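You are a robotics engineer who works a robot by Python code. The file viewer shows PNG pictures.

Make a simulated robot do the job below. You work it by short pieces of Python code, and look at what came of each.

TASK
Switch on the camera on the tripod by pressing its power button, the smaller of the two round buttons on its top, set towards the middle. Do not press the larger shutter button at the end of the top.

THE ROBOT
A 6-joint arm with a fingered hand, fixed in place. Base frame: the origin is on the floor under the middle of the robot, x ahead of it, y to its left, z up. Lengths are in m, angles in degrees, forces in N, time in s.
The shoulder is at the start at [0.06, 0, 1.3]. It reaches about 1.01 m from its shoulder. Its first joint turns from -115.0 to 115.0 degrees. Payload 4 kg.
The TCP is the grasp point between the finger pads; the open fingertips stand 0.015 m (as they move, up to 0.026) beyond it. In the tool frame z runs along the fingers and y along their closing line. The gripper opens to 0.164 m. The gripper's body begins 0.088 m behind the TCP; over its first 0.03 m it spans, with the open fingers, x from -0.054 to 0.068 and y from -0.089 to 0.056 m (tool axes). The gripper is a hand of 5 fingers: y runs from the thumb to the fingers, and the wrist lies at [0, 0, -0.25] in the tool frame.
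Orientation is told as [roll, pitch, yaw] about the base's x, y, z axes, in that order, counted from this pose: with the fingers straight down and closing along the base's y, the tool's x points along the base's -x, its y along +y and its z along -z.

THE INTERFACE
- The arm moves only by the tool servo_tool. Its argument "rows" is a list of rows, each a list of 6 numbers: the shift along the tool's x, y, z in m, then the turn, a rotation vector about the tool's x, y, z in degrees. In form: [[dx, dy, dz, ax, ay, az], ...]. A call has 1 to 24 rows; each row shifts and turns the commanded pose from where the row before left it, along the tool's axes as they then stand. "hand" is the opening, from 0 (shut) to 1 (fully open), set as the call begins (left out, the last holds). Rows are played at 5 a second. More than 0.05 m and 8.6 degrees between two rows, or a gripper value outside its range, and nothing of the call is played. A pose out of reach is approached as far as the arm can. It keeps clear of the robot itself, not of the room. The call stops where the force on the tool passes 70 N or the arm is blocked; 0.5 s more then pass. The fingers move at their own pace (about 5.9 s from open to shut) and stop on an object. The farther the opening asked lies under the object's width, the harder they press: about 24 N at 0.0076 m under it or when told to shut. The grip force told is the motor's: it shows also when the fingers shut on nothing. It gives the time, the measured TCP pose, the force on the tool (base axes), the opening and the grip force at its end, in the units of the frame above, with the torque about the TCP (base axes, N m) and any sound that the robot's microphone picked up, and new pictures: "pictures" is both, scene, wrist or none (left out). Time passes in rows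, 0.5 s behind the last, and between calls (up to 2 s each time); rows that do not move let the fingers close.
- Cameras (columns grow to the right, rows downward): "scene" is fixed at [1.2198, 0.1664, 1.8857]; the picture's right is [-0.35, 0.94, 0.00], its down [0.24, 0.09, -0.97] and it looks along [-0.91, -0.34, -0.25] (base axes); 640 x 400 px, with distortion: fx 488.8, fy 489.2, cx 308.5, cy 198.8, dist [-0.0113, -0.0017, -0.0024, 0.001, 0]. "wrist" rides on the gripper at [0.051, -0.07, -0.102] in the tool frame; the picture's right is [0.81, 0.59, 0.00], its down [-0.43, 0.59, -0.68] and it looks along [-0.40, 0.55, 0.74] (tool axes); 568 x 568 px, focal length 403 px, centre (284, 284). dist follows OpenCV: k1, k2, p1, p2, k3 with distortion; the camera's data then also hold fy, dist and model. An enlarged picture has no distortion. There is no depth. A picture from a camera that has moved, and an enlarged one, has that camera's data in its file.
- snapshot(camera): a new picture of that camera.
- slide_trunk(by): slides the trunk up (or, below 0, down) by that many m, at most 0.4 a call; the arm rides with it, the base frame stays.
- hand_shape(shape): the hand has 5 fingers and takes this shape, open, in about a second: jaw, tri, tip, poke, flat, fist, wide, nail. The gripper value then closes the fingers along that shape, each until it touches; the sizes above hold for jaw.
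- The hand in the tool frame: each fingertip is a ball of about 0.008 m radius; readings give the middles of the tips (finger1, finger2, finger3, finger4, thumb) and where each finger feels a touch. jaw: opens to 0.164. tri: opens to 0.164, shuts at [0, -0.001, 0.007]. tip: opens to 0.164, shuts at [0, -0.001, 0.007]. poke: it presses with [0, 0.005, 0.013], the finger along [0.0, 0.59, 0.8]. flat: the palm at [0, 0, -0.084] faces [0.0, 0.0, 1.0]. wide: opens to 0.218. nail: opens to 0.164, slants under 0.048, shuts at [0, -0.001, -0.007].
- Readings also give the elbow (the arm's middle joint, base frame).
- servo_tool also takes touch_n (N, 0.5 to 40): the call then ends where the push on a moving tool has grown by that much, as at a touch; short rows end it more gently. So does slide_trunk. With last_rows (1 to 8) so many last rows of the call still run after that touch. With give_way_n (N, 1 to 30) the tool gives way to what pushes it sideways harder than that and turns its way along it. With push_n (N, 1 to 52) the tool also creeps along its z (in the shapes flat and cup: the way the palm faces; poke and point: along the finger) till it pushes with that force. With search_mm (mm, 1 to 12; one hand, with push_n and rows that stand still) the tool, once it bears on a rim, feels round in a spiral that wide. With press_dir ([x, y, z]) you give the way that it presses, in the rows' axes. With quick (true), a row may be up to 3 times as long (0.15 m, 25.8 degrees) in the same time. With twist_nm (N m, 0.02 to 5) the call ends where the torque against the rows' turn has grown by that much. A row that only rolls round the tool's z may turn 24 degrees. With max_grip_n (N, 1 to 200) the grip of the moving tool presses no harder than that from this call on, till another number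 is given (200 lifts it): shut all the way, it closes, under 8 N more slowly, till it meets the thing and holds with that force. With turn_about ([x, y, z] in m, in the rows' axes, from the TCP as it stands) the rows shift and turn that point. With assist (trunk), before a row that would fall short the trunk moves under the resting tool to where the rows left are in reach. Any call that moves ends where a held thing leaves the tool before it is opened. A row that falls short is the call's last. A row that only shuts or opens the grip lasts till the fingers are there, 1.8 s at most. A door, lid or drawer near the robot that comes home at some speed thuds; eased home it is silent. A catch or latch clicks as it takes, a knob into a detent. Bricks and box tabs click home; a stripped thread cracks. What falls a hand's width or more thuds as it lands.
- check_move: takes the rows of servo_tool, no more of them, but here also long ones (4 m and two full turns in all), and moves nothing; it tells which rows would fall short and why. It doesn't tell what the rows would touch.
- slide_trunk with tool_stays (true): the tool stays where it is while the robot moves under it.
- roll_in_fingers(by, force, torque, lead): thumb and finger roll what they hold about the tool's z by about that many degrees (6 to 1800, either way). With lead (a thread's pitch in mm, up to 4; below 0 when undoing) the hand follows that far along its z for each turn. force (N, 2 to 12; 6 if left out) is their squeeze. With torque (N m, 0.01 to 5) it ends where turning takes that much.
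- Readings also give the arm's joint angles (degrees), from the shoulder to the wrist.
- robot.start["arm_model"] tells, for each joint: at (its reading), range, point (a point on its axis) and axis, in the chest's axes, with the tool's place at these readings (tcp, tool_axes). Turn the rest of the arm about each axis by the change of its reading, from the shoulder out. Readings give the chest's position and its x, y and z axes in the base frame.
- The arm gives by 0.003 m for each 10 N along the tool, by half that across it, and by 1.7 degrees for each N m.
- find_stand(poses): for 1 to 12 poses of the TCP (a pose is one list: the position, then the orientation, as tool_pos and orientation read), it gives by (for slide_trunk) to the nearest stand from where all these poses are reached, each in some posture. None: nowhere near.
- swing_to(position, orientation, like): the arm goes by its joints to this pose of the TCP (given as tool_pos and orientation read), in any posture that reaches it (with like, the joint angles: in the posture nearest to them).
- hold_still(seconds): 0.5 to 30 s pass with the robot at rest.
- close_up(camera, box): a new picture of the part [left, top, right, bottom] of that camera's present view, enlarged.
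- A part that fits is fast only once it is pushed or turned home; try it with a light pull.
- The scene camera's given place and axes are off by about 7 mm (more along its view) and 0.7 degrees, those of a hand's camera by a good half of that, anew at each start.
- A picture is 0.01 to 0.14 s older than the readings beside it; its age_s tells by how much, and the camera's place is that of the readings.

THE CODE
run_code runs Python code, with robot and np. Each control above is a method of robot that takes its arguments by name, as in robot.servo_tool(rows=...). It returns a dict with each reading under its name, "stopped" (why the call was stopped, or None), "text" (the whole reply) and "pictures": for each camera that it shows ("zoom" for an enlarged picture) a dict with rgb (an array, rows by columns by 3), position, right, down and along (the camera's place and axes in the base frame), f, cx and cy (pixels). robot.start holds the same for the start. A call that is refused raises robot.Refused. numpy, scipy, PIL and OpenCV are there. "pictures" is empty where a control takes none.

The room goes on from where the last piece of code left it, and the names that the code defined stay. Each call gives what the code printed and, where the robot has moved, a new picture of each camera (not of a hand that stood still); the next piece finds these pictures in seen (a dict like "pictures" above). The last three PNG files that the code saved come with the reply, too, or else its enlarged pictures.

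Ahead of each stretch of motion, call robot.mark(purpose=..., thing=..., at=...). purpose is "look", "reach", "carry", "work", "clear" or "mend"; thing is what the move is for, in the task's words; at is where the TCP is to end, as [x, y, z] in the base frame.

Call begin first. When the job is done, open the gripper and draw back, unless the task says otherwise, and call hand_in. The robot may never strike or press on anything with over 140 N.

Request:
begin()

```text
The code runs in /workdir/runs/start0.
clock: 0.0
tool_pos: [0.477, -0.0514, 1.3798]
orientation: [-0.1, -0.2, 0.1]
force: [0.1, -0.6, 0.0]
moment: [-0.01, 0.01, 0.01]
width: 0.164
grasp_force: 0.0
shape: jaw
fingertips: [[0.085, -0.0284, 0.0072], [0.0537, 0.0728, 0.0069], [-0.0531, 0.073, 0.0077], [-0.0852, -0.0282, 0.0074], [-0.0002, -0.0896, 0.0071]]
joint angles: [7.2, -4.3, 0.0, 103.4, 0.0, 80.8, -97.2]
elbow: [0.0738, -0.0037, 1.6519]
trunk travel left (down, up): [-0.828, 0.162]
chest position: [0.0011, 0.001, 1.2986]
chest axes: [[1.0, 0.0, -0.0007], [0.0, 1.0, -0.0007], [0.0007, 0.0007, 1.0]]
at 0 s; pictures: scene, wrist
```

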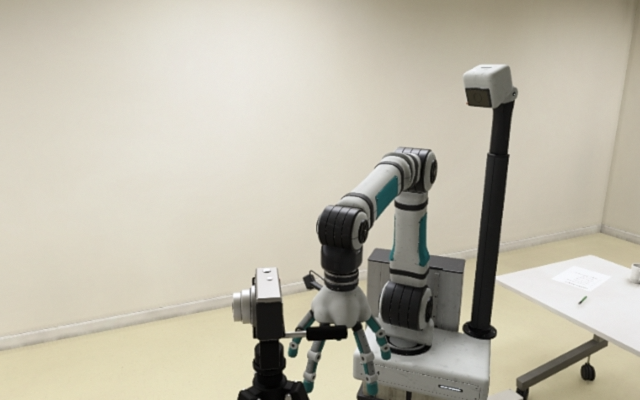

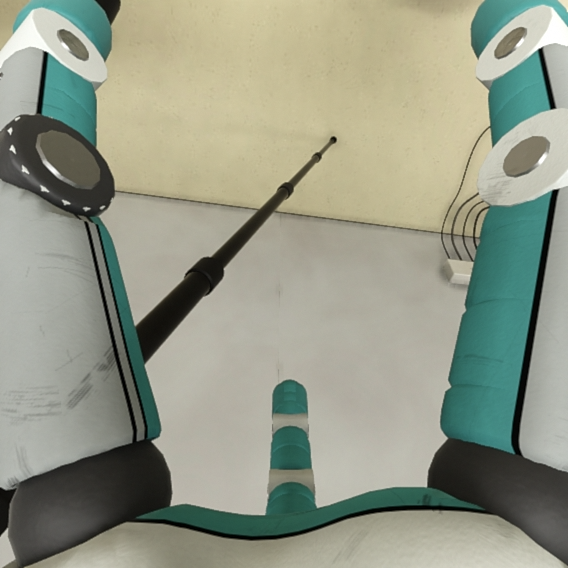

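```python
print(robot.start.keys())
print(robot.start['text'])
for k,v in robot.start['pictures'].items():
    print(k,{a:b for a,b in v.items() if a!='rgb'})
print(robot.start['arm_model'])
r=robot.close_up(camera='scene',box=[215,250,315,350])
print({a:b for a,b in r['pictures']['zoom'].items() if a!='rgb'})
z1=r['pictures']['zoom']
r=robot.close_up(camera='scene',box=[180,220,420,400])
z2=r['pictures']['zoom']
r=robot.close_up(camera='scene',box=[240,258,300,308])
z3=r['pictures']['zoom']
```

```text
dict_keys(['stopped', 'text', 'clock', 'tool_pos', 'orientation', 'force', 'moment', 'width', 'grasp_force', 'shape', 'fingertips', 'joint angles', 'elbow', 'trunk travel left (down, up)', 'chest position', 'chest axes', 'pictures', 'arm_model'])
clock: 0.0
tool_pos: [0.477, -0.0514, 1.3798]
orientation: [-0.1, -0.2, 0.1]
force: [0.1, -0.6, 0.0]
moment: [-0.01, 0.01, 0.01]
width: 0.164
grasp_force: 0.0
shape: jaw
fingertips: [[0.085, -0.0284, 0.0072], [0.0537, 0.0728, 0.0069], [-0.0531, 0.073, 0.0077], [-0.0852, -0.0282, 0.0074], [-0.0002, -0.0896, 0.0071]]
joint angles: [7.2, -4.3, 0.0, 103.4, 0.0, 80.8, -97.2]
elbow: [0.0738, -0.0037, 1.6519]
trunk travel left (down, up): [-0.828, 0.162]
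chest position: [0.0011, 0.001, 1.2986]
chest axes: [[1.0, 0.0, -0.0007], [0.0, 1.0, -0.0007], [0.0007, 0.0007, 1.0]]
scene {'position': array([1.2198, 0.1664, 1.8857]), 'right': array([-0.3511,  0.9363,  0.    ]), 'down': array([ 0.2367,  0.0888, -0.9675]), 'along': array([-0.9059, -0.3397, -0.2528]), 'f': 488.8, 'cx': 308.5, 'cy': 198.8, 'fy': 489.2, 'dist': array([-0.0113, -0.0017, -0.0024,  0.001 ,  0.    ]), 'model': 'radial', 'age_s': 0.045}
wrist {'position': array([ 0.4262, -0.1211,  1.4808]), 'right': array([-0.8091,  0.5875, -0.0011]), 'down': array([0.4314, 0.5953, 0.6778]), 'along': array([ 0.3989,  0.548 , -0.7352]), 'f': 403.3, 'cx': 284.0, 'cy': 284.0, 'age_s': 0.036}
{'at': [7.17, -4.29, 0.0, 103.37, 0.0, 80.78, -97.17], 'range': [[-112.0, 112.0], [-18.0, 155.0], [0.0, 0.0], [2.0, 147.0], [-164.0, 164.0], [-81.0, 81.0], [-172.0, 172.0]], 'point': [[0.0591, -0.0008, -0.0996], [0.0591, -0.0009, 0.0004], [0.0512, 0.0, 0.1059], [0.0712, -0.0027, 0.3551], [0.204, -0.0194, 0.3732], [0.4734, -0.0532, 0.33], [0.4736, -0.0532, 0.26]], 'axis': [[0.0007, 0.0007, -1.0], [0.1248, 0.9922, 0.0008], [0.0, 0.0, 0.0], [0.1248, 0.9922, 0.0008], [0.9799, -0.1231, -0.1572], [0.1248, 0.9922, 0.0007], [0.0031, 0.0003, -1.0]], 'slides': [False, False, False, False, False, False, False], 'tcp': [0.4742, -0.0532, 0.08], 'tool_axes': [[-1.0, 0.0, -0.0031], [0.0, 1.0, 0.0003], [0.0031, 0.0003, -1.0]]}
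{'position': array([1.2198, 0.1664, 1.8857]), 'right': array([-0.3511,  0.9363,  0.    ]), 'down': array([ 0.2367,  0.0888, -0.9675]), 'along': array([-0.9059, -0.3397, -0.2528]), 'f': 1929.0, 'cx': 492.4, 'cy': -202.2, 'age_s': 0.045}
at 0 s; pictures: 002_zoom.png, 003_zoom.png, 004_zoom.png
```

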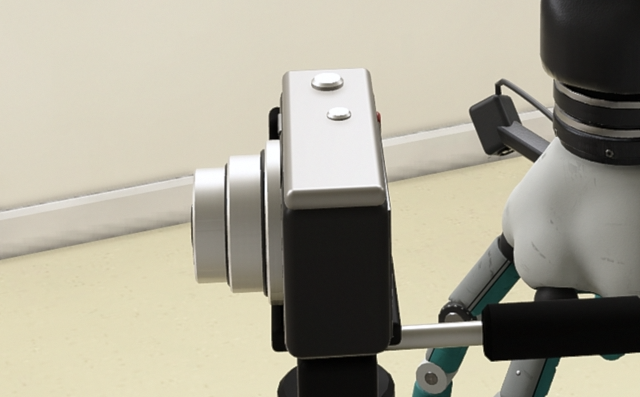

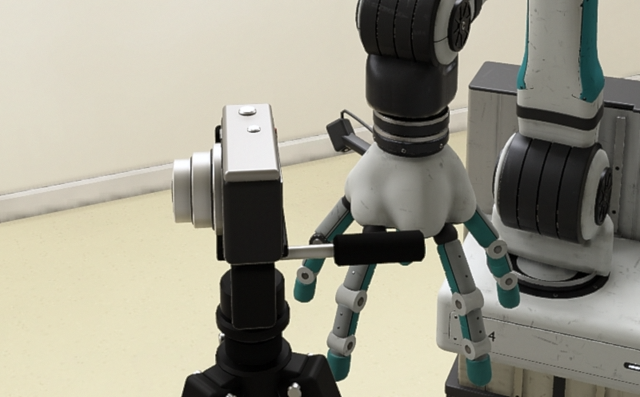

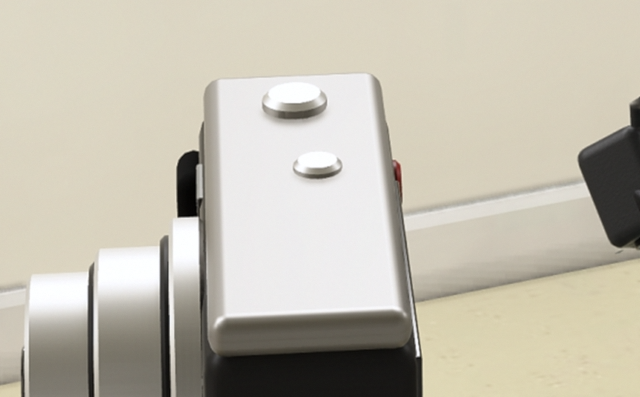

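```python
from scipy.spatial.transform import Rotation as Rot
def ray(p,u,v):
    d=p['along']+(u-p['cx'])/p['f']*p['right']+(v-p['cy'])/p.get('fy',p['f'])*p['down']
    return np.array(p['position']),d
def proj(p,X):
    d=np.array(X)-p['position']; z=d@p['along']
    return p['cx']+p['f']*(d@p['right'])/z, p['cy']+p.get('fy',p['f'])*(d@p['down'])/z
W=robot.start['pictures']['wrist'];S=robot.start['pictures']['scene']
o,d1=ray(W,333,140);_,d2=ray(W,143,340)
foot=o+d1*(-(o[2]-0.01)/d1[2]);print('foot',foot)
n=np.cross(d1,d2);n/=np.linalg.norm(n)
for uv in [(255,360),(255,385),(300,385),(200,385),(255,330)]:
    so,sd=ray(z2,*uv);t=(o-so)@n/(sd@n);print(uv,t,so+t*sd)
so,sd=ray(z3,317,160)
for t in [.5,.55,.6,.65,.7]:print(t,so+t*sd)
r=robot.close_up(camera='scene',box=[210,325,330,400]);z4=r['pictures']['zoom']
r=robot.close_up(camera='wrist',box=[100,100,380,380])
```

```text
foot [0.64676172 0.49112887 0.01      ]
(255, 360) 0.5846870423337495 [ 0.75879307 -0.0554501   1.52307146]
(255, 385) 0.5739798101088023 [ 0.77040763 -0.05019732  1.51674578]
(300, 385) 0.6378878391822853 [ 0.71095859 -0.04921193  1.4756657 ]
(200, 385) 0.5113630464137126 [ 0.8286555  -0.0511628   1.55699583]
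(255, 330) 0.5980750999703992 [ 0.74427052 -0.06201805  1.53098094]
0.5 [ 0.80008676 -0.03357012  1.68067373]
0.55 [ 0.75811544 -0.05356713  1.6601711 ]
0.6 [ 0.71614411 -0.07356414  1.63966847]
0.65 [ 0.67417279 -0.09356116  1.61916584]
0.7 [ 0.63220147 -0.11355817  1.59866322]
at 0 s; pictures: 005_zoom.png, 006_zoom.png
```

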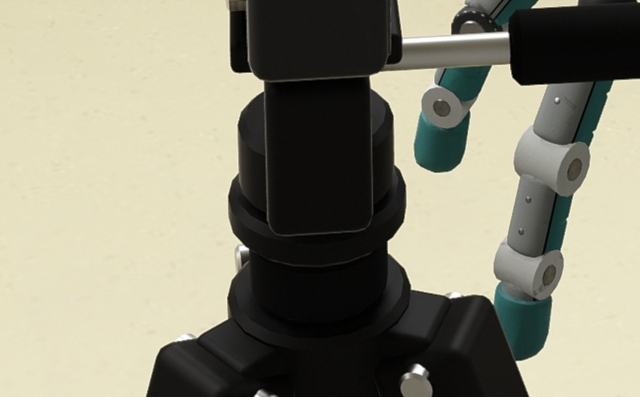

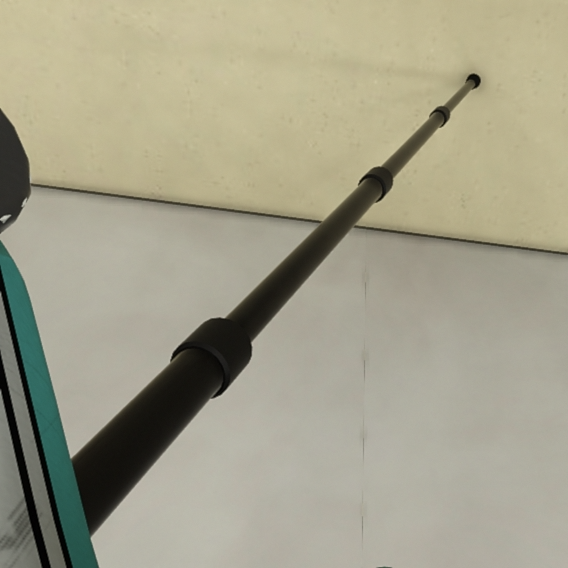

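```python
R0=np.diag([-1.,1,-1])
def o2R(o): return Rot.from_euler('xyz',o,degrees=True).as_matrix()@R0
def R2o(R): return Rot.from_matrix(R@R0).as_euler('xyz',degrees=True)
am=robot.start['arm_model']
def fk(q,chest_z):
    R=np.eye(3);t=np.zeros(3)
    for i in range(7):
        ax=np.array(am['axis'][i]);
        if np.linalg.norm(ax)<.5: continue
        p=np.array(am['point'][i]);Ri=Rot.from_rotvec(ax/np.linalg.norm(ax)*np.radians(q[i]-am['at'][i])).as_matrix()
        t=t+R@(p-Ri@p);R=R@Ri
    return R@np.array(am['tcp'])+t+np.array([0.0011,0.001,chest_z]), R@np.array(am['tool_axes']).T
from scipy.optimize import least_squares
def ik(P,R,cz,q0):
    def f(q):
        p,r=fk(q,cz);return np.r_[(p-P)*10,Rot.from_matrix(r@R.T).as_rotvec(),q[2]*.01]
    s=least_squares(f,q0);return s.x,s.cost
B=np.array([0.712,-0.075,1.638])
tipT=np.array([0,0.005,0.013])
q0=np.array(robot.start['joint angles'])
for tilt in [36.4,25]:
  for yaw in [30,45,60,75]:
    o=[-tilt,0,yaw];R=o2R(o)
    P=B-R@tipT
    print(o,'finger',(R@[0,.59,.8]).round(2))
    for cz in [1.30,1.38,1.45]:
        print('  ',cz,[ (ik(P+[0,0,h],R,cz,q0)[0].round(0).tolist()) for h in (0,0.08)])
    print(robot.find_stand(poses=[list(P)+o,list(P+[0,0,.08])+o])['text'])
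```

```text
[-36.4, 0, 30] finger [-0.    0.   -0.99]
   1.3 [[-6.0, 39.0, 0.0, 12.0, -35.0, 101.0, -131.0], [-7.0, 35.0, 0.0, 12.0, -38.0, 93.0, -134.0]]
   1.38 [[-6.0, 33.0, -0.0, 34.0, -33.0, 95.0, -123.0], [-6.0, 39.0, -0.0, 12.0, -35.0, 101.0, -131.0]]
   1.45 [[-6.0, 25.0, -0.0, 56.0, -33.0, 83.0, -115.0], [-6.0, 35.0, 0.0, 28.0, -33.0, 98.0, -125.0]]
by: None
[-36.4, 0, 45] finger [-0.    0.   -0.99]
   1.3 [[-4.0, 38.0, -0.0, 12.0, -27.0, 100.0, -144.0], [-4.0, 34.0, 0.0, 12.0, -29.0, 92.0, -146.0]]
   1.38 [[-3.0, 23.0, 0.0, 49.0, -27.0, 83.0, -134.0], [-4.0, 38.0, -0.0, 12.0, -27.0, 100.0, -144.0]]
   1.45 [[-3.0, 18.0, 0.0, 66.0, -28.0, 72.0, -128.0], [-3.0, 24.0, 0.0, 46.0, -27.0, 85.0, -135.0]]
by: None
[-36.4, 0, 60] finger [-0.    0.   -0.99]
   1.3 [[-0.0, 32.0, -0.0, 21.0, -17.0, 94.0, -156.0], [-1.0, 32.0, -0.0, 12.0, -18.0, 91.0, -159.0]]
   1.38 [[-0.0, 17.0, 0.0, 57.0, -18.0, 74.0, -150.0], [-0.0, 32.0, -0.0, 21.0, -17.0, 94.0, -156.0]]
   1.45 [[-0.0, 13.0, 0.0, 72.0, -20.0, 63.0, -146.0], [-0.0, 18.0, 0.0, 54.0, -18.0, 76.0, -150.0]]
by: None
[-36.4, 0, 75] finger [-0.    0.   -0.99]
   1.3 [[4.0, 25.0, 0.0, 32.0, -7.0, 87.0, -171.0], [4.0, 32.0, -0.0, 12.0, -7.0, 91.0, -172.0]]
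   1.38 [[4.0, 14.0, 0.0, 61.0, -7.0, 69.0, -169.0], [4.0, 25.0, 0.0, 32.0, -7.0, 87.0, -171.0]]
   1.45 [[4.0, 11.0, 0.0, 76.0, -8.0, 58.0, -167.0], [4.0, 15.0, 0.0, 58.0, -7.0, 71.0, -169.0]]
by: None
[-25, 0, 30] finger [-0.1   0.17 -0.97]
   1.3 [[-3.0, 38.0, -0.0, 12.0, -25.0, 101.0, -131.0], [-4.0, 34.0, -0.0, 12.0, -27.0, 93.0, -133.0]]
   1.38 [[-2.0, 44.0, 0.0, 12.0, -24.0, 107.0, -129.0], [-3.0, 38.0, -0.0, 12.0, -25.0, 101.0, -131.0]]
   1.45 [[-2.0, 32.0, -0.0, 41.0, -22.0, 94.0, -122.0], [-2.0, 43.0, -0.0, 12.0, -24.0, 106.0, -129.0]]
by: None
[-25, 0, 45] finger [-0.14  0.14 -0.97]
   1.3 [[-1.0, 37.0, -0.0, 12.0, -19.0, 100.0, -145.0], [-1.0, 33.0, -0.0, 12.0, -21.0, 92.0, -146.0]]
   1.38 [[-0.0, 43.0, 0.0, 12.0, -18.0, 106.0, -143.0], [-1.0, 37.0, -0.0, 12.0, -19.0, 100.0, -145.0]]
   1.45 [[-0.0, 26.0, -0.0, 51.0, -18.0, 85.0, -136.0], [-0.0, 42.0, -0.0, 12.0, -18.0, 105.0, -143.0]]
by: None
[-25, 0, 60] finger [-0.17  0.1  -0.97]
   1.3 [[2.0, 37.0, -0.0, 12.0, -12.0, 100.0, -158.0], [2.0, 32.0, -0.0, 12.0, -13.0, 92.0, -159.0]]
   1.38 [[2.0, 31.0, 0.0, 32.0, -11.0, 94.0, -155.0], [2.0, 37.0, -0.0, 12.0, -12.0, 100.0, -158.0]]
   1.45 [[2.0, 23.0, 0.0, 56.0, -12.0, 79.0, -152.0], [2.0, 34.0, 0.0, 25.0, -12.0, 98.0, -156.0]]
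by: None
[-25, 0, 75] finger [-0.19  0.05 -0.97]
   1.3 [[5.0, 37.0, -0.0, 12.0, -5.0, 99.0, -172.0], [5.0, 32.0, -0.0, 12.0, -5.0, 92.0, -172.0]]
   1.38 [[5.0, 28.0, -0.0, 37.0, -4.0, 90.0, -171.0], [5.0, 37.0, -0.0, 12.0, -5.0, 99.0, -172.0]]
   1.45 [[5.0, 21.0, 0.0, 59.0, -4.0, 76.0, -170.0], [5.0, 30.0, -0.0, 32.0, -4.0, 93.0, -171.0]]
by: None
at 0 s; pictures: scene, wrist
```

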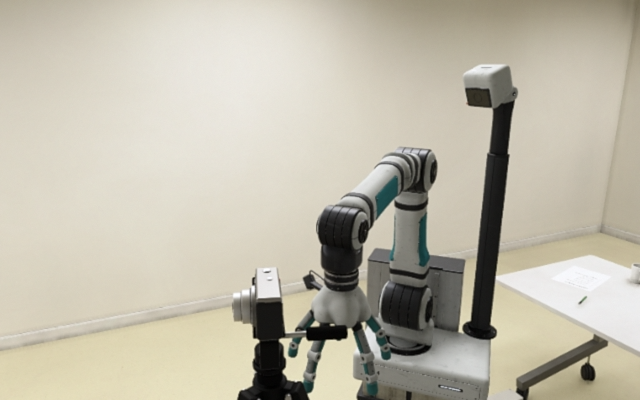

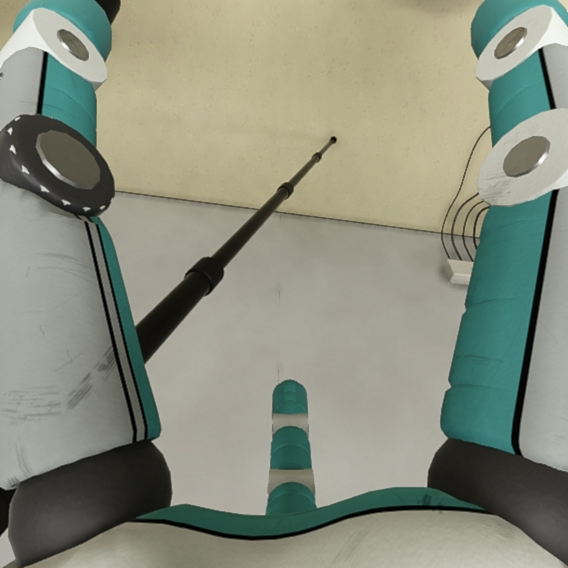

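```python
for tilt in [36.4,42,48]:
  for yaw in [55,65,72]:
    o=[-tilt,0,yaw];R=o2R(o)
    P=B-R@tipT
    print(o,[ (h,robot.find_stand(poses=[list(P+[0,0,h])+o])['text'],ik(P+[0,0,h],R,1.455,q0)[0].round(0).tolist()) for h in (0,0.04,0.07)])
```

```text
[-36.4, 0, 55] [(0, 'by: 0.1', [-1.0, 15.0, -0.0, 72.0, -23.0, 65.0, -139.0]), (0.04, 'by: 0.1', [-1.0, 16.0, 0.0, 64.0, -22.0, 71.0, -142.0]), (0.07, 'by: None', [-1.0, 18.0, 0.0, 56.0, -21.0, 76.0, -144.0])]
[-36.4, 0, 65] [(0, 'by: 0.1', [1.0, 12.0, 0.0, 75.0, -16.0, 60.0, -152.0]), (0.04, 'by: 0.1', [1.0, 14.0, 0.0, 67.0, -15.0, 66.0, -154.0]), (0.07, 'by: None', [1.0, 16.0, -0.0, 60.0, -15.0, 71.0, -156.0])]
[-36.4, 0, 72] [(0, 'by: 0.1', [3.0, 11.0, 0.0, 76.0, -10.0, 58.0, -162.0]), (0.04, 'by: 0.1', [3.0, 13.0, -0.0, 69.0, -10.0, 64.0, -164.0]), (0.07, 'by: None', [3.0, 14.0, -0.0, 62.0, -9.0, 69.0, -165.0])]
[-42, 0, 55] [(0, 'by: 0.1', [-3.0, 11.0, -0.0, 78.0, -29.0, 59.0, -134.0]), (0.04, 'by: 0.1', [-3.0, 12.0, 0.0, 71.0, -27.0, 64.0, -137.0]), (0.07, 'by: 0.1', [-3.0, 14.0, 0.0, 65.0, -26.0, 68.0, -140.0])]
[-42, 0, 65] [(0, 'by: 0.1', [0.0, 9.0, 0.0, 81.0, -21.0, 53.0, -148.0]), (0.04, 'by: 0.1', [0.0, 10.0, -0.0, 74.0, -19.0, 58.0, -151.0]), (0.07, 'by: 0.1', [0.0, 11.0, -0.0, 68.0, -18.0, 63.0, -152.0])]
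[-42, 0, 72] [(0, 'by: 0.1', [3.0, 7.0, -0.0, 83.0, -14.0, 50.0, -159.0]), (0.04, 'by: 0.1', [3.0, 8.0, -0.0, 76.0, -13.0, 55.0, -161.0]), (0.07, 'by: 0.1', [3.0, 10.0, 0.0, 70.0, -12.0, 60.0, -162.0])]
[-48, 0, 55] [(0, 'by: 0.1', [-4.0, 8.0, 0.0, 84.0, -36.0, 52.0, -127.0]), (0.04, 'by: 0.1', [-4.0, 9.0, -0.0, 78.0, -34.0, 57.0, -132.0]), (0.07, 'by: 0.1', [-4.0, 10.0, 0.0, 72.0, -32.0, 61.0, -134.0])]
[-48, 0, 65] [(0, 'by: 0.1', [-1.0, 5.0, 0.0, 88.0, -27.0, 45.0, -142.0]), (0.04, 'by: 0.1', [-1.0, 6.0, 0.0, 82.0, -25.0, 50.0, -146.0]), (0.07, 'by: 0.1', [-1.0, 7.0, -0.0, 76.0, -23.0, 54.0, -148.0])]
[-48, 0, 72] [(0, 'by: 0.1', [2.0, 4.0, 0.0, 90.0, -18.0, 41.0, -155.0]), (0.04, 'by: 0.1', [2.0, 5.0, -0.0, 83.0, -17.0, 46.0, -158.0]), (0.07, 'by: 0.1', [2.0, 5.0, -0.0, 78.0, -15.0, 51.0, -159.0])]
at 0 s; pictures: scene, wrist
```

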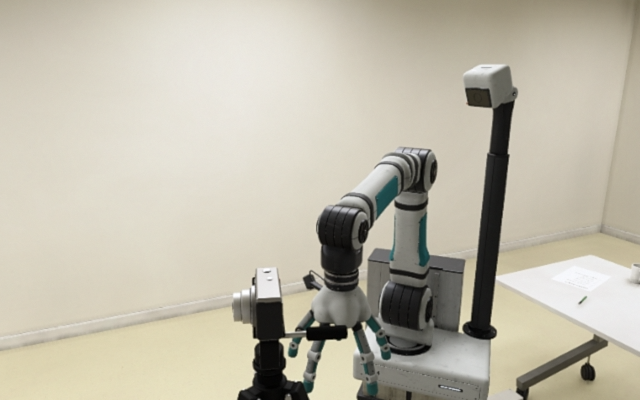

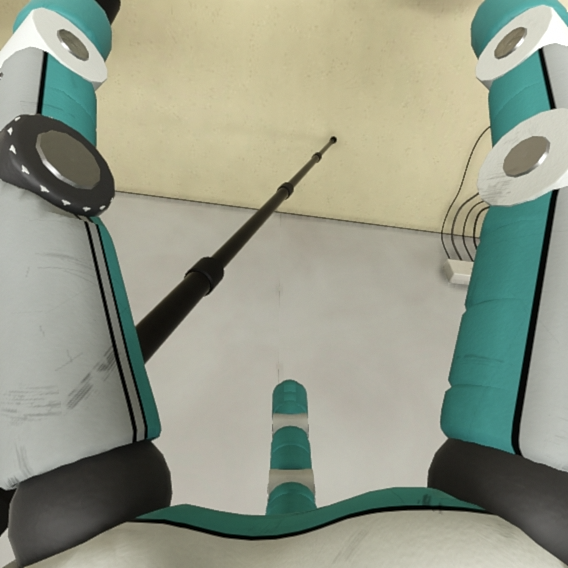

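```python
robot.mark(purpose='reach',thing='power button of the camera',at=[0.477,-0.051,1.53])
r=robot.hand_shape(shape='poke');print(r['text'])
r=robot.slide_trunk(by=0.15);print(r['text'])
```

```text
clock: 1.6
tool_pos: [0.4774, -0.0518, 1.3803]
orientation: [-0.1, -0.2, 0.1]
force: [0.4, -0.2, -0.1]
moment: [0.01, 0.0, 0.02]
width: 0.0
grasp_force: 0.0
shape: poke
fingertips: [[0.0231, -0.0082, -0.0287], [0.0151, 0.0217, -0.0298], [-0.0143, 0.0198, -0.0302], [-0.024, -0.008, -0.029], [0.0005, 0.0032, 0.0053]]
joint angles: [7.2, -4.2, 0.0, 103.2, 0.0, 80.9, -97.2]
elbow: [0.0712, -0.0027, 1.6554]
trunk travel left (down, up): [-0.828, 0.162]
chest position: [0.0011, 0.001, 1.2986]
chest axes: [[1.0, 0.0, -0.0007], [0.0, 1.0, -0.0007], [0.0007, 0.0007, 1.0]]
clock: 4.0
tool_pos: [0.4757, -0.0502, 1.5287]
orientation: [-0.1, -0.2, 0.1]
force: [-0.3, -1.0, -0.4]
moment: [0.0, 0.03, -0.03]
width: 0.0
grasp_force: 0.1
shape: poke
fingertips: [[0.0258, -0.0076, -0.0311], [0.0159, 0.0221, -0.0321], [-0.0159, 0.0215, -0.0321], [-0.0257, -0.0079, -0.0327], [0.0002, 0.0008, 0.0056]]
joint angles: [7.1, -4.3, 0.0, 103.4, -0.1, 80.8, -97.1]
elbow: [0.0718, -0.0011, 1.801]
trunk travel left (down, up): [-0.978, 0.012]
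chest position: [0.001, 0.0014, 1.4494]
chest axes: [[1.0, 0.0, -0.0008], [0.0, 1.0, -0.0007], [0.0008, 0.0007, 1.0]]
at 4 s; pictures: scene, wrist
```

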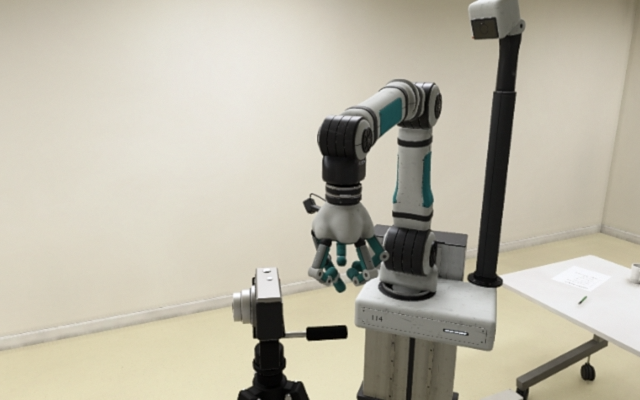

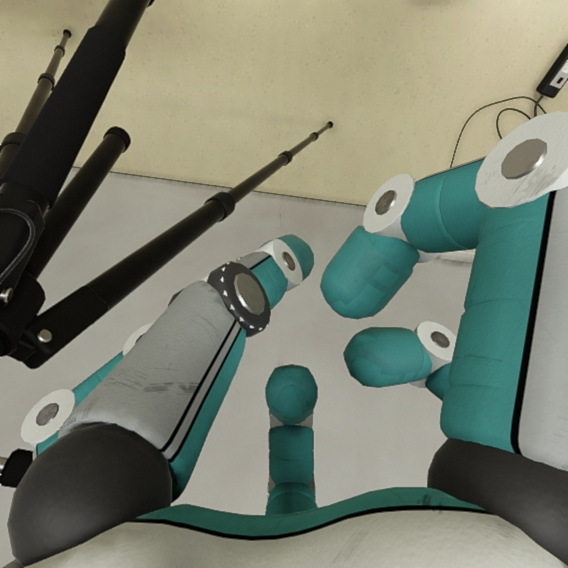

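```python
last=r
W1=seen['wrist'];S1=seen['scene']
o,d=ray(W1,117,138); so,sd=ray(z4,318,300)
t=np.linalg.solve(np.c_[d[:2],-sd[:2]],(so-o)[:2]);print(t,o+t[0]*d,so+t[1]*sd)
r=robot.close_up(camera='scene',box=[270,205,420,299]);zh=r['pictures']['zoom']
Rn=o2R(last['orientation']);Pn=np.array(last['tool_pos'])
for f in last['fingertips']:
    X=Pn+Rn@f;print(np.round(proj(zh,X)),np.round(proj(W1,X)))
r=robot.close_up(camera='wrist',box=[190,180,370,360]);zt=r['pictures']['zoom']
print(proj(zt,Pn+Rn@last['fingertips'][4]))
```

```text
[0.51082745 0.63366432] [ 0.7199908  -0.07525693  1.13055924] [ 0.7199908  -0.07525693  1.49500274]
[311. 246.] [354. 282.]
[375. 262.] [375. 361.]
[352. 291.] [285. 396.]
[273. 289.] [198. 363.]
[311. 355.] [287. 257.]
(np.float64(306.4795532531904), np.float64(244.13821589938414))
at 4 s; pictures: 047_zoom.png, 048_zoom.png
```

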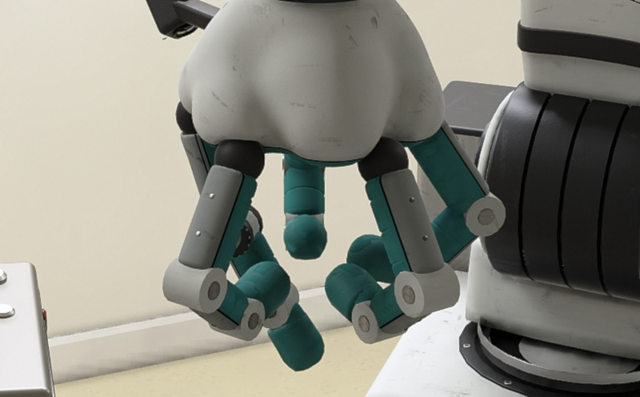

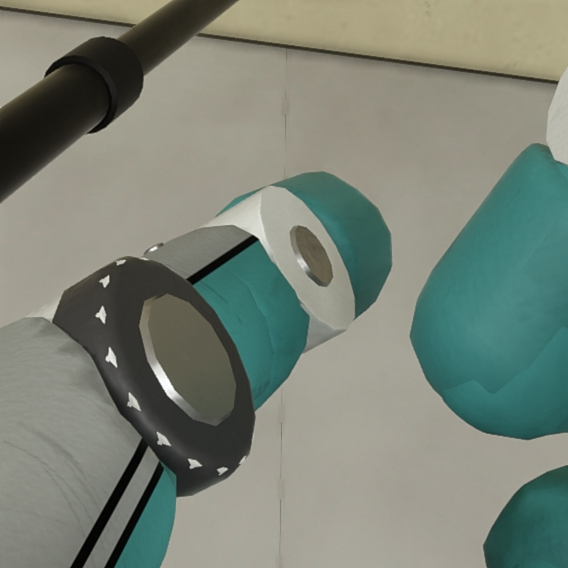

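```python
def toolray(p,u,v,P,R):
    o,d=ray(p,u,v);return R.T@(o-P),R.T@d
def radial(p,u,v,ang,off=0):
    e=np.array([np.cos(np.radians(ang)),np.sin(np.radians(ang)),0]);n=np.cross([0,0,1],e)
    o,d=toolray(p,u,v,Pn,Rn); off=off*np.sign(o@n);t=(off-o@n)/(d@n);X=o+t*d;return round(X@e,4),round(X[2],4)
print('f3 distal',radial(zh,365+9,323+8,126,.009),'prox',radial(zh,408+9,294+8,126,.011))
print('f4 distal',radial(zh,254+9,320+8,198,.009),'prox',radial(zh,213+9,290+8,198,.011))
print('f1 distal',radial(W1,386,201,-18,.009),'prox',radial(W1,523,158,-18,.011))
print('f2 distal',radial(W1,440,339,54,.009),'prox',radial(zh,486+9,216+8,54,.011))
print('th distal',radial(W1,289,261,270,.009),'prox',radial(W1,250,294,270,.011))
# camera top from scene
for zt_ in [1.625,1.635]:
    print(zt_)
    for nm,uv,dz in [('pw',(317,160),.002),('sh',(294,93),.003),('fl',(204,80),-.001),('fr',(381,73),-.001),('nl',(209,322),-.002),('nr',(412,314),-.002)]:
        o,d=ray(z3,*uv);print(nm,(o+d*(zt_+dz-o[2])/d[2]).round(4))
```

```text
f3 distal (np.float64(0.0512), np.float64(-0.0267)) prox (np.float64(0.0776), np.float64(-0.0487))
f4 distal (np.float64(0.0454), np.float64(-0.0249)) prox (np.float64(0.0747), np.float64(-0.0477))
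f1 distal (np.float64(0.047), np.float64(-0.0307)) prox (np.float64(0.0691), np.float64(-0.0514))
f2 distal (np.float64(0.0445), np.float64(-0.0269)) prox (np.float64(0.0746), np.float64(-0.048))
th distal (np.float64(0.0108), np.float64(-0.0141)) prox (np.float64(0.0279), np.float64(-0.0431))
1.625
pw [ 0.6902 -0.0859  1.627 ]
sh [ 0.6684 -0.1003  1.628 ]
fl [ 0.6602 -0.1216  1.624 ]
fr [ 0.6465 -0.0941  1.624 ]
nl [ 0.7419 -0.0798  1.623 ]
nr [ 0.7287 -0.0522  1.623 ]
1.635
pw [ 0.7107 -0.0762  1.637 ]
sh [ 0.6898 -0.09    1.638 ]
fl [ 0.6815 -0.1106  1.634 ]
fr [ 0.6684 -0.0841  1.634 ]
nl [ 0.7601 -0.0705  1.633 ]
nr [ 0.7474 -0.0439  1.633 ]
at 4 s; pictures: none, as the robot has not moved
```

```python
B=np.array([0.715,-0.074,1.639]);ax=np.array([0.892,0.452,0]);sd_=np.array([-0.452,0.892,0])
C=np.array([0.718,-0.0755,1.637]);SH=np.array([0.694,-0.088,1.640])
pts=[]
for a in (-18,54,126,198):
    e=np.array([np.cos(np.radians(a)),np.sin(np.radians(a)),0]);n=np.cross([0,0,1],e)
    for rr,zz,rad,hl in [(0.027,-0.032,0.009,0),(0.047,-0.027,0.009,0.009),(0.075,-0.048,0.0115,0.011)]:
        for s in (-1,0,1): pts.append((e*rr+[0,0,zz]+n*hl*s,rad))
thumb=np.array([0.0,0.0005,0.0058])
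def clear(R):
    P=B+[0,0,0.006]-R@thumb
    c1=c2=1
    for p,rad in pts:
        X=P+R@p;d=X-C
        q=np.array([abs(d@ax)-.046,abs(d@sd_)-.016,d[2]]);c1=min(c1,np.linalg.norm(np.maximum(q,0))-rad)
        d=X-SH;q=np.array([np.linalg.norm(d[:2])-.006,d[2]]);c2=min(c2,np.linalg.norm(np.maximum(q,0))-rad)
    return c1,c2,P
def mk(tilt,az,yaw):
    # wrist leans toward azimuth az
    a=np.radians(az);axis=np.array([-np.sin(a),np.cos(a),0])
    return Rot.from_rotvec(axis*np.radians(tilt)).as_matrix()@o2R([0,0,yaw])
for tilt in (28,32,36):
  for az in (140,155,170):
    for yaw in (25,40,55):
        R=mk(tilt,az,yaw);c1,c2,P=clear(R)
        f=R@np.array([0,.594,.805])
        print(tilt,az,yaw,'cl %.1f %.1f'%(c1*1e3,c2*1e3),'fing %.0f'%np.degrees(np.arccos(-f[2])),ik(P,R,1.449,q0)[0].round(0)[[3,5,6]],ik(P+[0,0,.04],R,1.449,q0)[0].round(0)[[3,5,6]])
```

```text
28 140 25 cl 22.6 27.3 fing 16 [  57.   79. -115.] [  46.   86. -117.]
28 140 40 cl 19.0 29.5 fing 10 [  57.   79. -130.] [  46.   86. -132.]
28 140 55 cl 17.1 27.7 fing 9 [  57.   79. -145.] [  46.   86. -147.]
28 155 25 cl 18.4 24.5 fing 22 [  62.   73. -117.] [  52.   80. -118.]
28 155 40 cl 15.7 26.3 fing 16 [  62.   73. -132.] [  52.   80. -133.]
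28 155 55 cl 13.3 25.4 fing 10 [  62.   73. -147.] [  52.   80. -148.]
28 170 25 cl 15.1 22.3 fing 29 [  64.   70. -120.] [  54.   77. -121.]
28 170 40 cl 13.5 23.8 fing 22 [  64.   71. -135.] [  54.   77. -136.]
28 170 55 cl 10.8 23.6 fing 16 [  64.   71. -150.] [  54.   77. -151.]
32 140 25 cl 20.9 26.6 fing 15 [  62.   74. -112.] [  53.   80. -115.]
32 140 40 cl 17.2 28.8 fing 7 [  62.   74. -127.] [  53.   80. -130.]
32 140 55 cl 15.1 26.9 fing 5 [  62.   74. -142.] [  53.   80. -145.]
32 155 25 cl 16.3 23.5 fing 23 [  67.   67. -115.] [  59.   74. -116.]
32 155 40 cl 13.7 25.3 fing 15 [  67.   67. -130.] [  59.   74. -131.]
32 155 55 cl 10.9 24.4 fing 7 [  67.   67. -145.] [  59.   74. -146.]
32 170 25 cl 12.7 21.2 fing 30 [  70.   64. -120.] [  61.   71. -120.]
32 170 40 cl 11.3 22.6 fing 23 [  70.   64. -135.] [  61.   71. -135.]
32 170 55 cl 8.1 22.2 fing 15 [  69.   64. -150.] [  61.   71. -150.]
36 140 25 cl 19.1 25.8 fing 15 [  67.   69. -109.] [  59.   75. -112.]
36 140 40 cl 15.6 28.2 fing 6 [  67.   69. -124.] [  59.   75. -127.]
36 140 55 cl 13.1 26.2 fing 2 [  67.   69. -139.] [  59.   75. -142.]
36 155 25 cl 14.2 22.5 fing 23 [  73.   61. -113.] [  65.   68. -115.]
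36 155 40 cl 12.0 24.3 fing 15 [  73.   61. -128.] [  65.   68. -130.]
36 155 55 cl 8.5 23.2 fing 6 [  73.   61. -143.] [  65.   68. -145.]
36 170 25 cl 10.5 19.6 fing 32 [  75.   58. -120.] [  67.   64. -120.]
36 170 40 cl 9.5 21.5 fing 23 [  75.   58. -135.] [  67.   64. -135.]
36 170 55 cl 5.7 20.8 fing 15 [  75.   58. -150.] [  67.   64. -150.]
at 4 s; pictures: none, as the robot has not moved
```

```python
Rg=mk(35,145,50)
H=B+[-0.004,0,0.058]-Rg@thumb
def rows_for(P0,Rs,poses):
    rows=[];P,R=np.array(P0),Rs
    for Pi,Ri in poses:
        rows.append(list(R.T@(Pi-P))+list(Rot.from_matrix(R.T@Ri).as_rotvec(degrees=True)));P,R=Pi,Ri
    return [[float(x) for x in r_] for r_ in rows]
rv=Rot.from_matrix(Rg@Rn.T).as_rotvec()
c1=Pn+[0.05,0,0.07];c2=H+[-0.13,0.005,0.015]
poses=[];N=16;q=np.array(last['joint angles'])
for i in range(1,N+1):
    u=i/N;s=0.5*u+0.5*(3*u*u-2*u**3)
    P=(1-s)**3*Pn+3*s*(1-s)**2*c1+3*s*s*(1-s)*c2+s**3*H
    w=1-(1-s)**1.8
    R=Rot.from_rotvec(rv*w).as_matrix()@Rn;poses.append((P,R))
    q,_=ik(P,R,1.449,q)
    cl=1
    for p,rad in pts+[(thumb,.008),(np.array([0.051,-0.07,-0.102]),.03)]:
        d=P+R@p-C;cl=min(cl,np.linalg.norm(np.maximum([abs(d@ax)-.046,abs(d@sd_)-.04,d[2]],0))-rad)
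    print(P.round(3),q.round(0),round(cl,3))
rows=rows_for(Pn,Rn,poses)
print(np.linalg.norm(np.array(rows)[:,:3],axis=1).max(),np.linalg.norm(np.array(rows)[:,3:],axis=1).max())
print(robot.check_move(rows=rows)['text'])
def wcam(P,R):
    M=R@Rn.T
    return dict(position=P+M@(W1['position']-Pn),right=M@W1['right'],down=M@W1['down'],along=M@W1['along'],f=403.3,cx=284,cy=284)
print(wcam(H,Rg),proj(wcam(H,Rg),B),proj(wcam(H,Rg),SH))
```

```text
[ 0.481 -0.05   1.537] [  6.  -4.   0. 103.  -2.  80. -99.] 0.092
[ 0.488 -0.051  1.547] [   4.   -5.   -0.  101.   -4.   80. -101.] 0.087
[ 0.497 -0.051  1.56 ] [   3.   -5.    0.  100.   -7.   80. -104.] 0.081
[ 0.507 -0.052  1.576] [   1.   -5.    0.   98.  -10.   79. -107.] 0.073
[ 0.519 -0.053  1.593] [   0.   -5.   -0.   96.  -12.   78. -110.] 0.066
[ 0.532 -0.055  1.611] [  -1.   -4.   -0.   94.  -14.   78. -114.] 0.065
[ 0.546 -0.057  1.63 ] [  -1.   -4.   -0.   91.  -16.   77. -118.] 0.069
[ 0.562 -0.059  1.647] [  -2.   -3.   -0.   88.  -18.   76. -122.] 0.07
[ 0.58  -0.062  1.663] [  -2.   -1.    0.   85.  -19.   75. -126.] 0.071
[ 0.598 -0.064  1.677] [  -2.    1.   -0.   81.  -20.   75. -129.] 0.06
[ 0.618 -0.066  1.688] [  -2.    4.   -0.   78.  -20.   74. -132.] 0.053
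[ 0.638 -0.068  1.696] [  -2.    6.   -0.   74.  -21.   74. -134.] 0.05
[ 0.658 -0.07   1.701] [  -1.    9.   -0.   69.  -21.   74. -136.] 0.051
[ 0.677 -0.071  1.703] [  -1.   13.    0.   65.  -21.   74. -137.] 0.053
[ 0.695 -0.072  1.703] [  -1.   16.   -0.   61.  -21.   75. -138.] 0.053
[ 0.709 -0.072  1.702] [  -1.   18.    0.   58.  -20.   75. -139.] 0.052
0.02398190127075767 6.024294595607422
every row is in reach
fingertips at the last pose, as now bent (base frame): [[0.682, -0.089, 1.731], [0.67, -0.065, 1.715], [0.69, -0.04, 1.717], [0.714, -0.049, 1.734], [0.711, -0.076, 1.697]]
{'position': array([ 0.67211572, -0.11569692,  1.82396317]), 'right': array([-0.87460322, -0.30751455, -0.37466959]), 'down': array([-0.41107328,  0.88025101,  0.23718063]), 'along': array([ 0.25690289,  0.36147965, -0.89635788]), 'f': 403.3, 'cx': 284, 'cy': 284} (np.float64(323.87316755292915), np.float64(231.8868362613903)) (np.float64(376.1916681052817), np.float64(220.89422281356434))
at 4 s; pictures: scene, wrist
```

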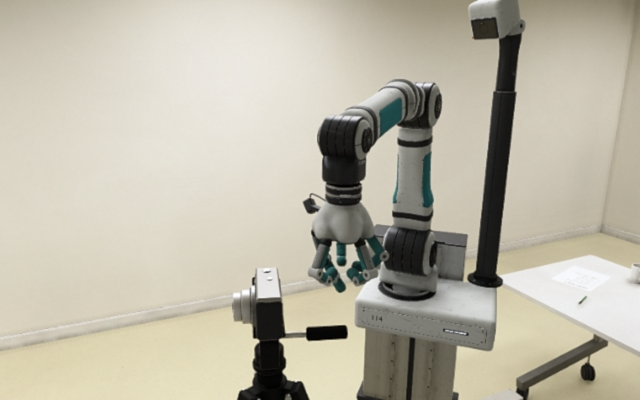

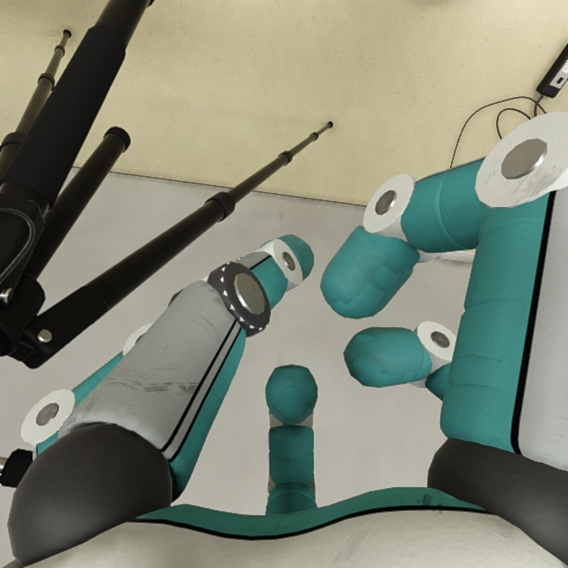

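```python
H=B+[-0.026,0,0.058]-Rg@thumb
c1=Pn+[0.05,0,0.07];c2=H+[-0.11,0.005,0.01]
poses=[];N=15
for i in range(1,N+1):
    u=i/N;s=0.5*u+0.5*(3*u*u-2*u**3)
    P=(1-s)**3*Pn+3*s*(1-s)**2*c1+3*s*s*(1-s)*c2+s**3*H
    w=1-(1-s)**1.8
    poses.append((P,Rot.from_rotvec(rv*w).as_matrix()@Rn))
rows=rows_for(Pn,Rn,poses)
ck=robot.check_move(rows=rows)['text'];print(ck)
assert 'every row is in reach' in ck
robot.mark(purpose='reach',thing='power button of the camera',at=[float(x) for x in H])
last=robot.servo_tool(rows=rows,pictures='both');print(last['text']);print(H,R2o(Rg))
```

```text
every row is in reach
fingertips at the last pose, as now bent (base frame): [[0.66, -0.089, 1.731], [0.647, -0.065, 1.715], [0.668, -0.04, 1.717], [0.692, -0.049, 1.735], [0.688, -0.076, 1.697]]
clock: 8.2
tool_pos: [0.6874, -0.0755, 1.7021]
orientation: [-34.8, -2.5, 51.0]
force: [-0.9, -0.3, -0.1]
moment: [-0.02, -0.01, 0.05]
width: 0.0
grasp_force: 0.1
shape: poke
fingertips: [[0.0258, -0.0076, -0.0311], [0.0159, 0.0221, -0.0321], [-0.0159, 0.0215, -0.0321], [-0.0257, -0.0079, -0.0327], [0.0002, 0.0008, 0.0056]]
joint angles: [-0.6, 13.6, 0.0, 64.0, -20.4, 73.8, -138.8]
elbow: [0.1809, 0.0024, 1.7835]
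joints allow a turn about the tool's z of: [310.0, -30.0]
trunk travel left (down, up): [-0.978, 0.012]
chest position: [0.0024, 0.0002, 1.4492]
chest axes: [[1.0, 0.0, -0.0013], [0.0, 1.0, -0.0007], [0.0013, 0.0007, 1.0]]
[ 0.68658412 -0.07236158  1.70203678] [-34.89743218  -2.86543786  50.90081934]
at 8 s; pictures: scene, wrist
```

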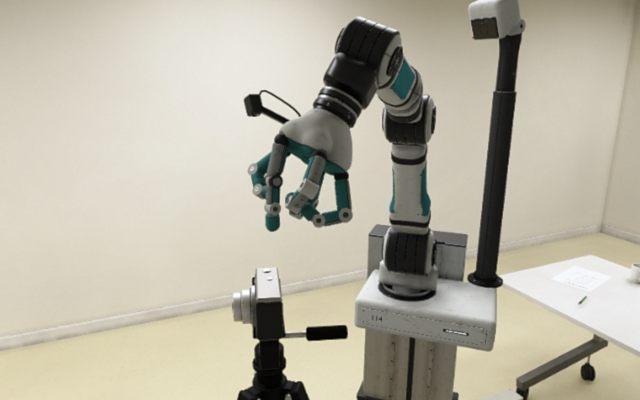

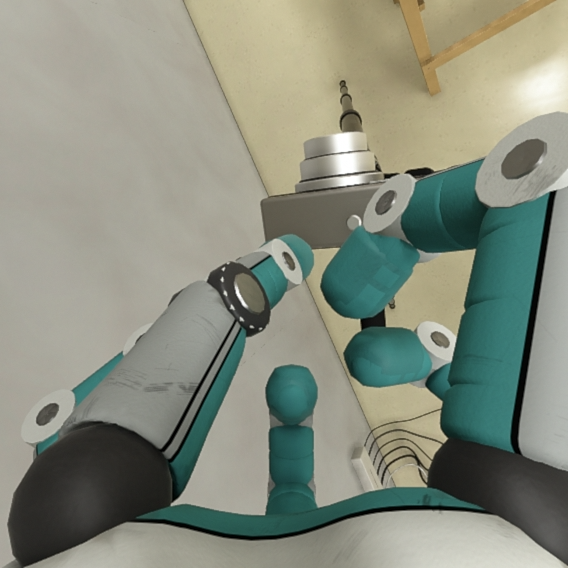

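```python
W2=seen['wrist'];S2=seen['scene']
zw=robot.close_up(camera='wrist',box=[250,120,450,320])['pictures']['zoom']
zs=robot.close_up(camera='scene',box=[190,205,350,305])['pictures']['zoom']
zb=robot.close_up(camera='wrist',box=[310,177,400,267])['pictures']['zoom']
def tri(rs):
    A=np.zeros((3,3));b=np.zeros(3)
    for o,d in rs:
        d=d/np.linalg.norm(d);M=np.eye(3)-np.outer(d,d);A+=M;b+=M@o
    X=np.linalg.solve(A,b)
    return X,[float(np.linalg.norm(np.cross(X-o,d/np.linalg.norm(d)))) for o,d in rs]
print(tri([ray(W2,354,222),ray(z3,317,160)]),tri([ray(W2,354,222),ray(z3,294,93)]))
P2=np.array(last['tool_pos']);R2=o2R(last['orientation'])
T2=P2+R2@last['fingertips'][4];print(T2,proj(zs,T2),proj(zw,T2))
print({k:v for k,v in zw.items() if k!='rgb'},{k:v for k,v in last['pictures']['wrist'].items() if k!='rgb'})
```

```text
(array([ 0.68423819, -0.08742683,  1.6244446 ]), [0.001212591486357294, 0.0012125914863573618]) (array([ 0.68297649, -0.09049523,  1.63552707]), [0.0025256460802913073, 0.0025256460802912553])
[ 0.68938625 -0.07708182  1.69704108] (np.float64(340.86160894007844), np.float64(87.22255352538122)) (np.float64(92.97687637899163), np.float64(401.2699391097664))
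{'position': array([ 0.6504, -0.1203,  1.8232]), 'right': array([-0.8729, -0.3136, -0.3737]), 'down': array([-0.416 ,  0.8787,  0.2344]), 'along': array([ 0.2548,  0.3601, -0.8974]), 'f': 1145.5, 'cx': 96.6, 'cy': 465.8, 'age_s': 0.049} {'position': array([ 0.6504, -0.1203,  1.8232]), 'right': array([-0.8729, -0.3136, -0.3737]), 'down': array([-0.416 ,  0.8787,  0.2344]), 'along': array([ 0.2548,  0.3601, -0.8974]), 'f': 403.3, 'cx': 284.0, 'cy': 284.0, 'age_s': 0.049}
at 8 s; pictures: 054_zoom.png, 055_zoom.png, 056_zoom.png
```

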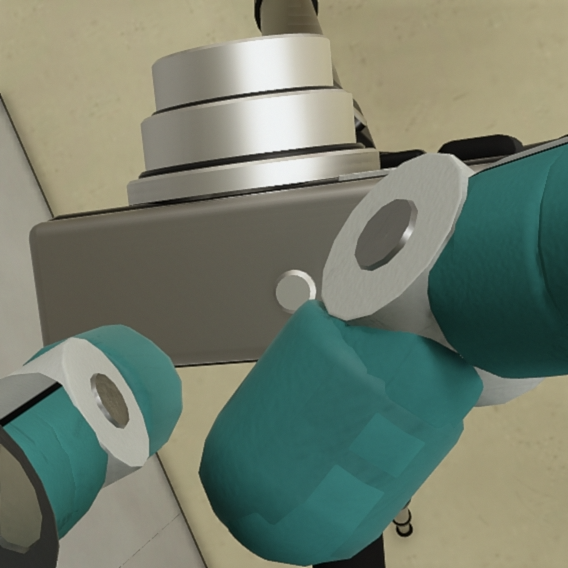

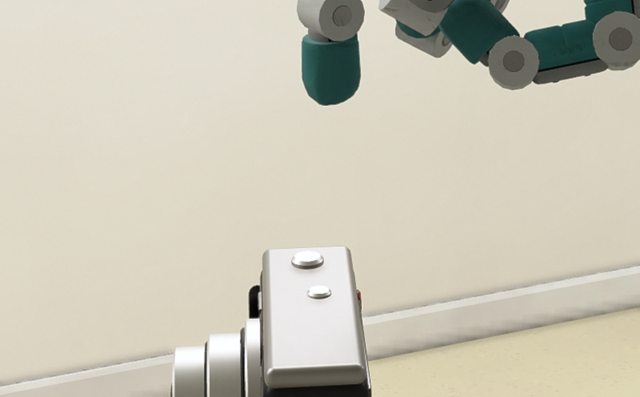

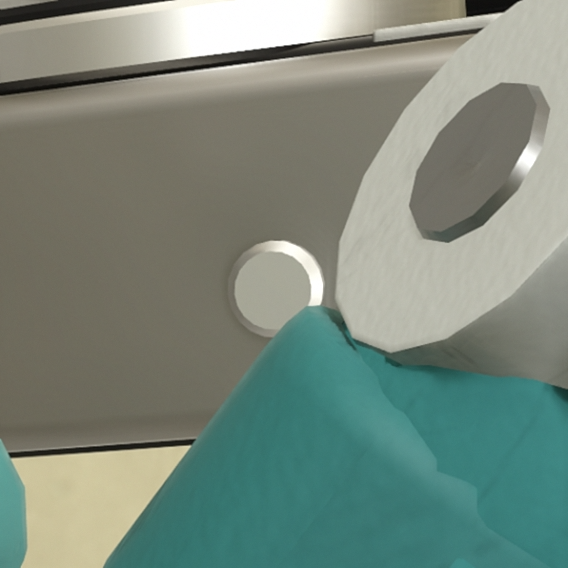

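```python
import cv2
from PIL import Image
def teal(p):
    a=p['rgb'].astype(int);return ((a[...,1]-a[...,0]>18)&(a[...,2]-a[...,0]>12))
m=teal(zs)
for v in range(45,110,5):
    xs=np.where(m[v,290:375])[0]+290
    if len(xs):print(v,xs.min(),xs.max(),(xs.min()+xs.max())/2)
print(zs['f'],(T2-zs['position'])@zs['along'])
m=teal(zw);E=[]
for a in range(-130,45,10):
    e=np.array([np.cos(np.radians(a)),np.sin(np.radians(a))]);rr=[r_ for r_ in range(40,88) if m[int(397+e[1]*r_),int(110+e[0]*r_)]]
    if rr:E.append(np.array([110,397])+e*max(rr))
E=np.array(E);s=least_squares(lambda c:np.linalg.norm(E-c[:2],axis=1)-c[2],[110,397,70]);print(s.x,s.fun.std(),s.x[2]/zw['f']*np.linalg.norm(T2-zw['position']))
dw=s.x[:2]-np.array(proj(zw,T2));ds=np.array([331.5,79])-proj(zs,T2);print(dw,ds)
for k in (0.7,1):
    print(tri([ray(zw,*(np.array([294,291])-dw*k)),ray(zs,*(np.array([318.5,290])-ds))]))
```

```text
45 302 357 329.5
50 302 357 329.5
55 302 357 329.5
60 302 358 330.0
65 302 358 330.0
70 302 359 330.5
75 302 359 330.5
80 303 358 330.5
85 305 357 331.0
90 307 354 330.5
95 310 350 330.0
100 316 342 329.0
1933.8 0.6109055623057109
[108.89742568 398.1534781   71.69241923] 1.3293797037161335 0.008695602583380663
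[15.9205493  -3.11646101] [-9.36160894 -8.22255353]
(array([ 0.68592116, -0.08465096,  1.62237435]), [7.626188784835376e-05, 7.626188784839175e-05])
(array([ 0.68660768, -0.08428035,  1.62272611]), [0.00011956037255168065, 0.00011956037255165569])
at 8 s; pictures: none, as the robot has not moved
```

```python
B=np.array([0.6862,-0.0845,1.6225])
D=B+[0,0,0.020]-T2
poses=[]
for s in (0.15,0.42,0.7,0.9,1.0):
    w=1-(1-s)**2
    poses.append((P2+D*np.array([w,w,s]),R2))
robot.mark(purpose='reach',thing='power button of the camera',at=[float(x) for x in P2+D])
last=robot.servo_tool(rows=rows_for(P2,R2,poses));print(last['text'])
P3=np.array(last['tool_pos']);R3=o2R(last['orientation']);T3=P3+R3@last['fingertips'][4];print(T3)
zs3=robot.close_up(camera='scene',box=[220,245,320,308])['pictures']['zoom']
zw3=robot.close_up(camera='wrist',box=[220,150,420,350])['pictures']['zoom']
print(proj(zs3,T3),proj(zs3,B),proj(zw3,T3),proj(zw3,B))
```

```text
clock: 9.8
tool_pos: [0.683, -0.0829, 1.6462]
orientation: [-34.9, -2.6, 51.1]
force: [0.6, -1.1, -0.2]
moment: [0.0, 0.02, 0.02]
width: 0.0
grasp_force: 0.1
shape: poke
fingertips: [[0.0258, -0.0076, -0.0311], [0.0159, 0.0221, -0.0321], [-0.0159, 0.0215, -0.0321], [-0.0257, -0.0079, -0.0327], [0.0002, 0.0008, 0.0056]]
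joint angles: [0.1, 10.6, 0.0, 76.0, -21.3, 65.2, -136.1]
elbow: [0.1622, 0.0032, 1.7892]
joints allow a turn about the tool's z of: [300.0, -30.0]
trunk travel left (down, up): [-0.978, 0.012]
chest position: [0.0023, 0.0002, 1.4492]
chest axes: [[1.0, 0.0, -0.0013], [0.0, 1.0, -0.0008], [0.0013, 0.0008, 1.0]]
[ 0.68500129 -0.08447717  1.64114556]
(np.float64(333.2339738784974), np.float64(135.89253556489155)) (np.float64(332.40860212861423), np.float64(221.9165848644438)) (np.float64(199.30923557450035), np.float64(306.8038335471104)) (np.float64(241.10480751322464), np.float64(278.87475330391317))
at 10 s; pictures: scene, wrist, 058_zoom.png, 059_zoom.png
```

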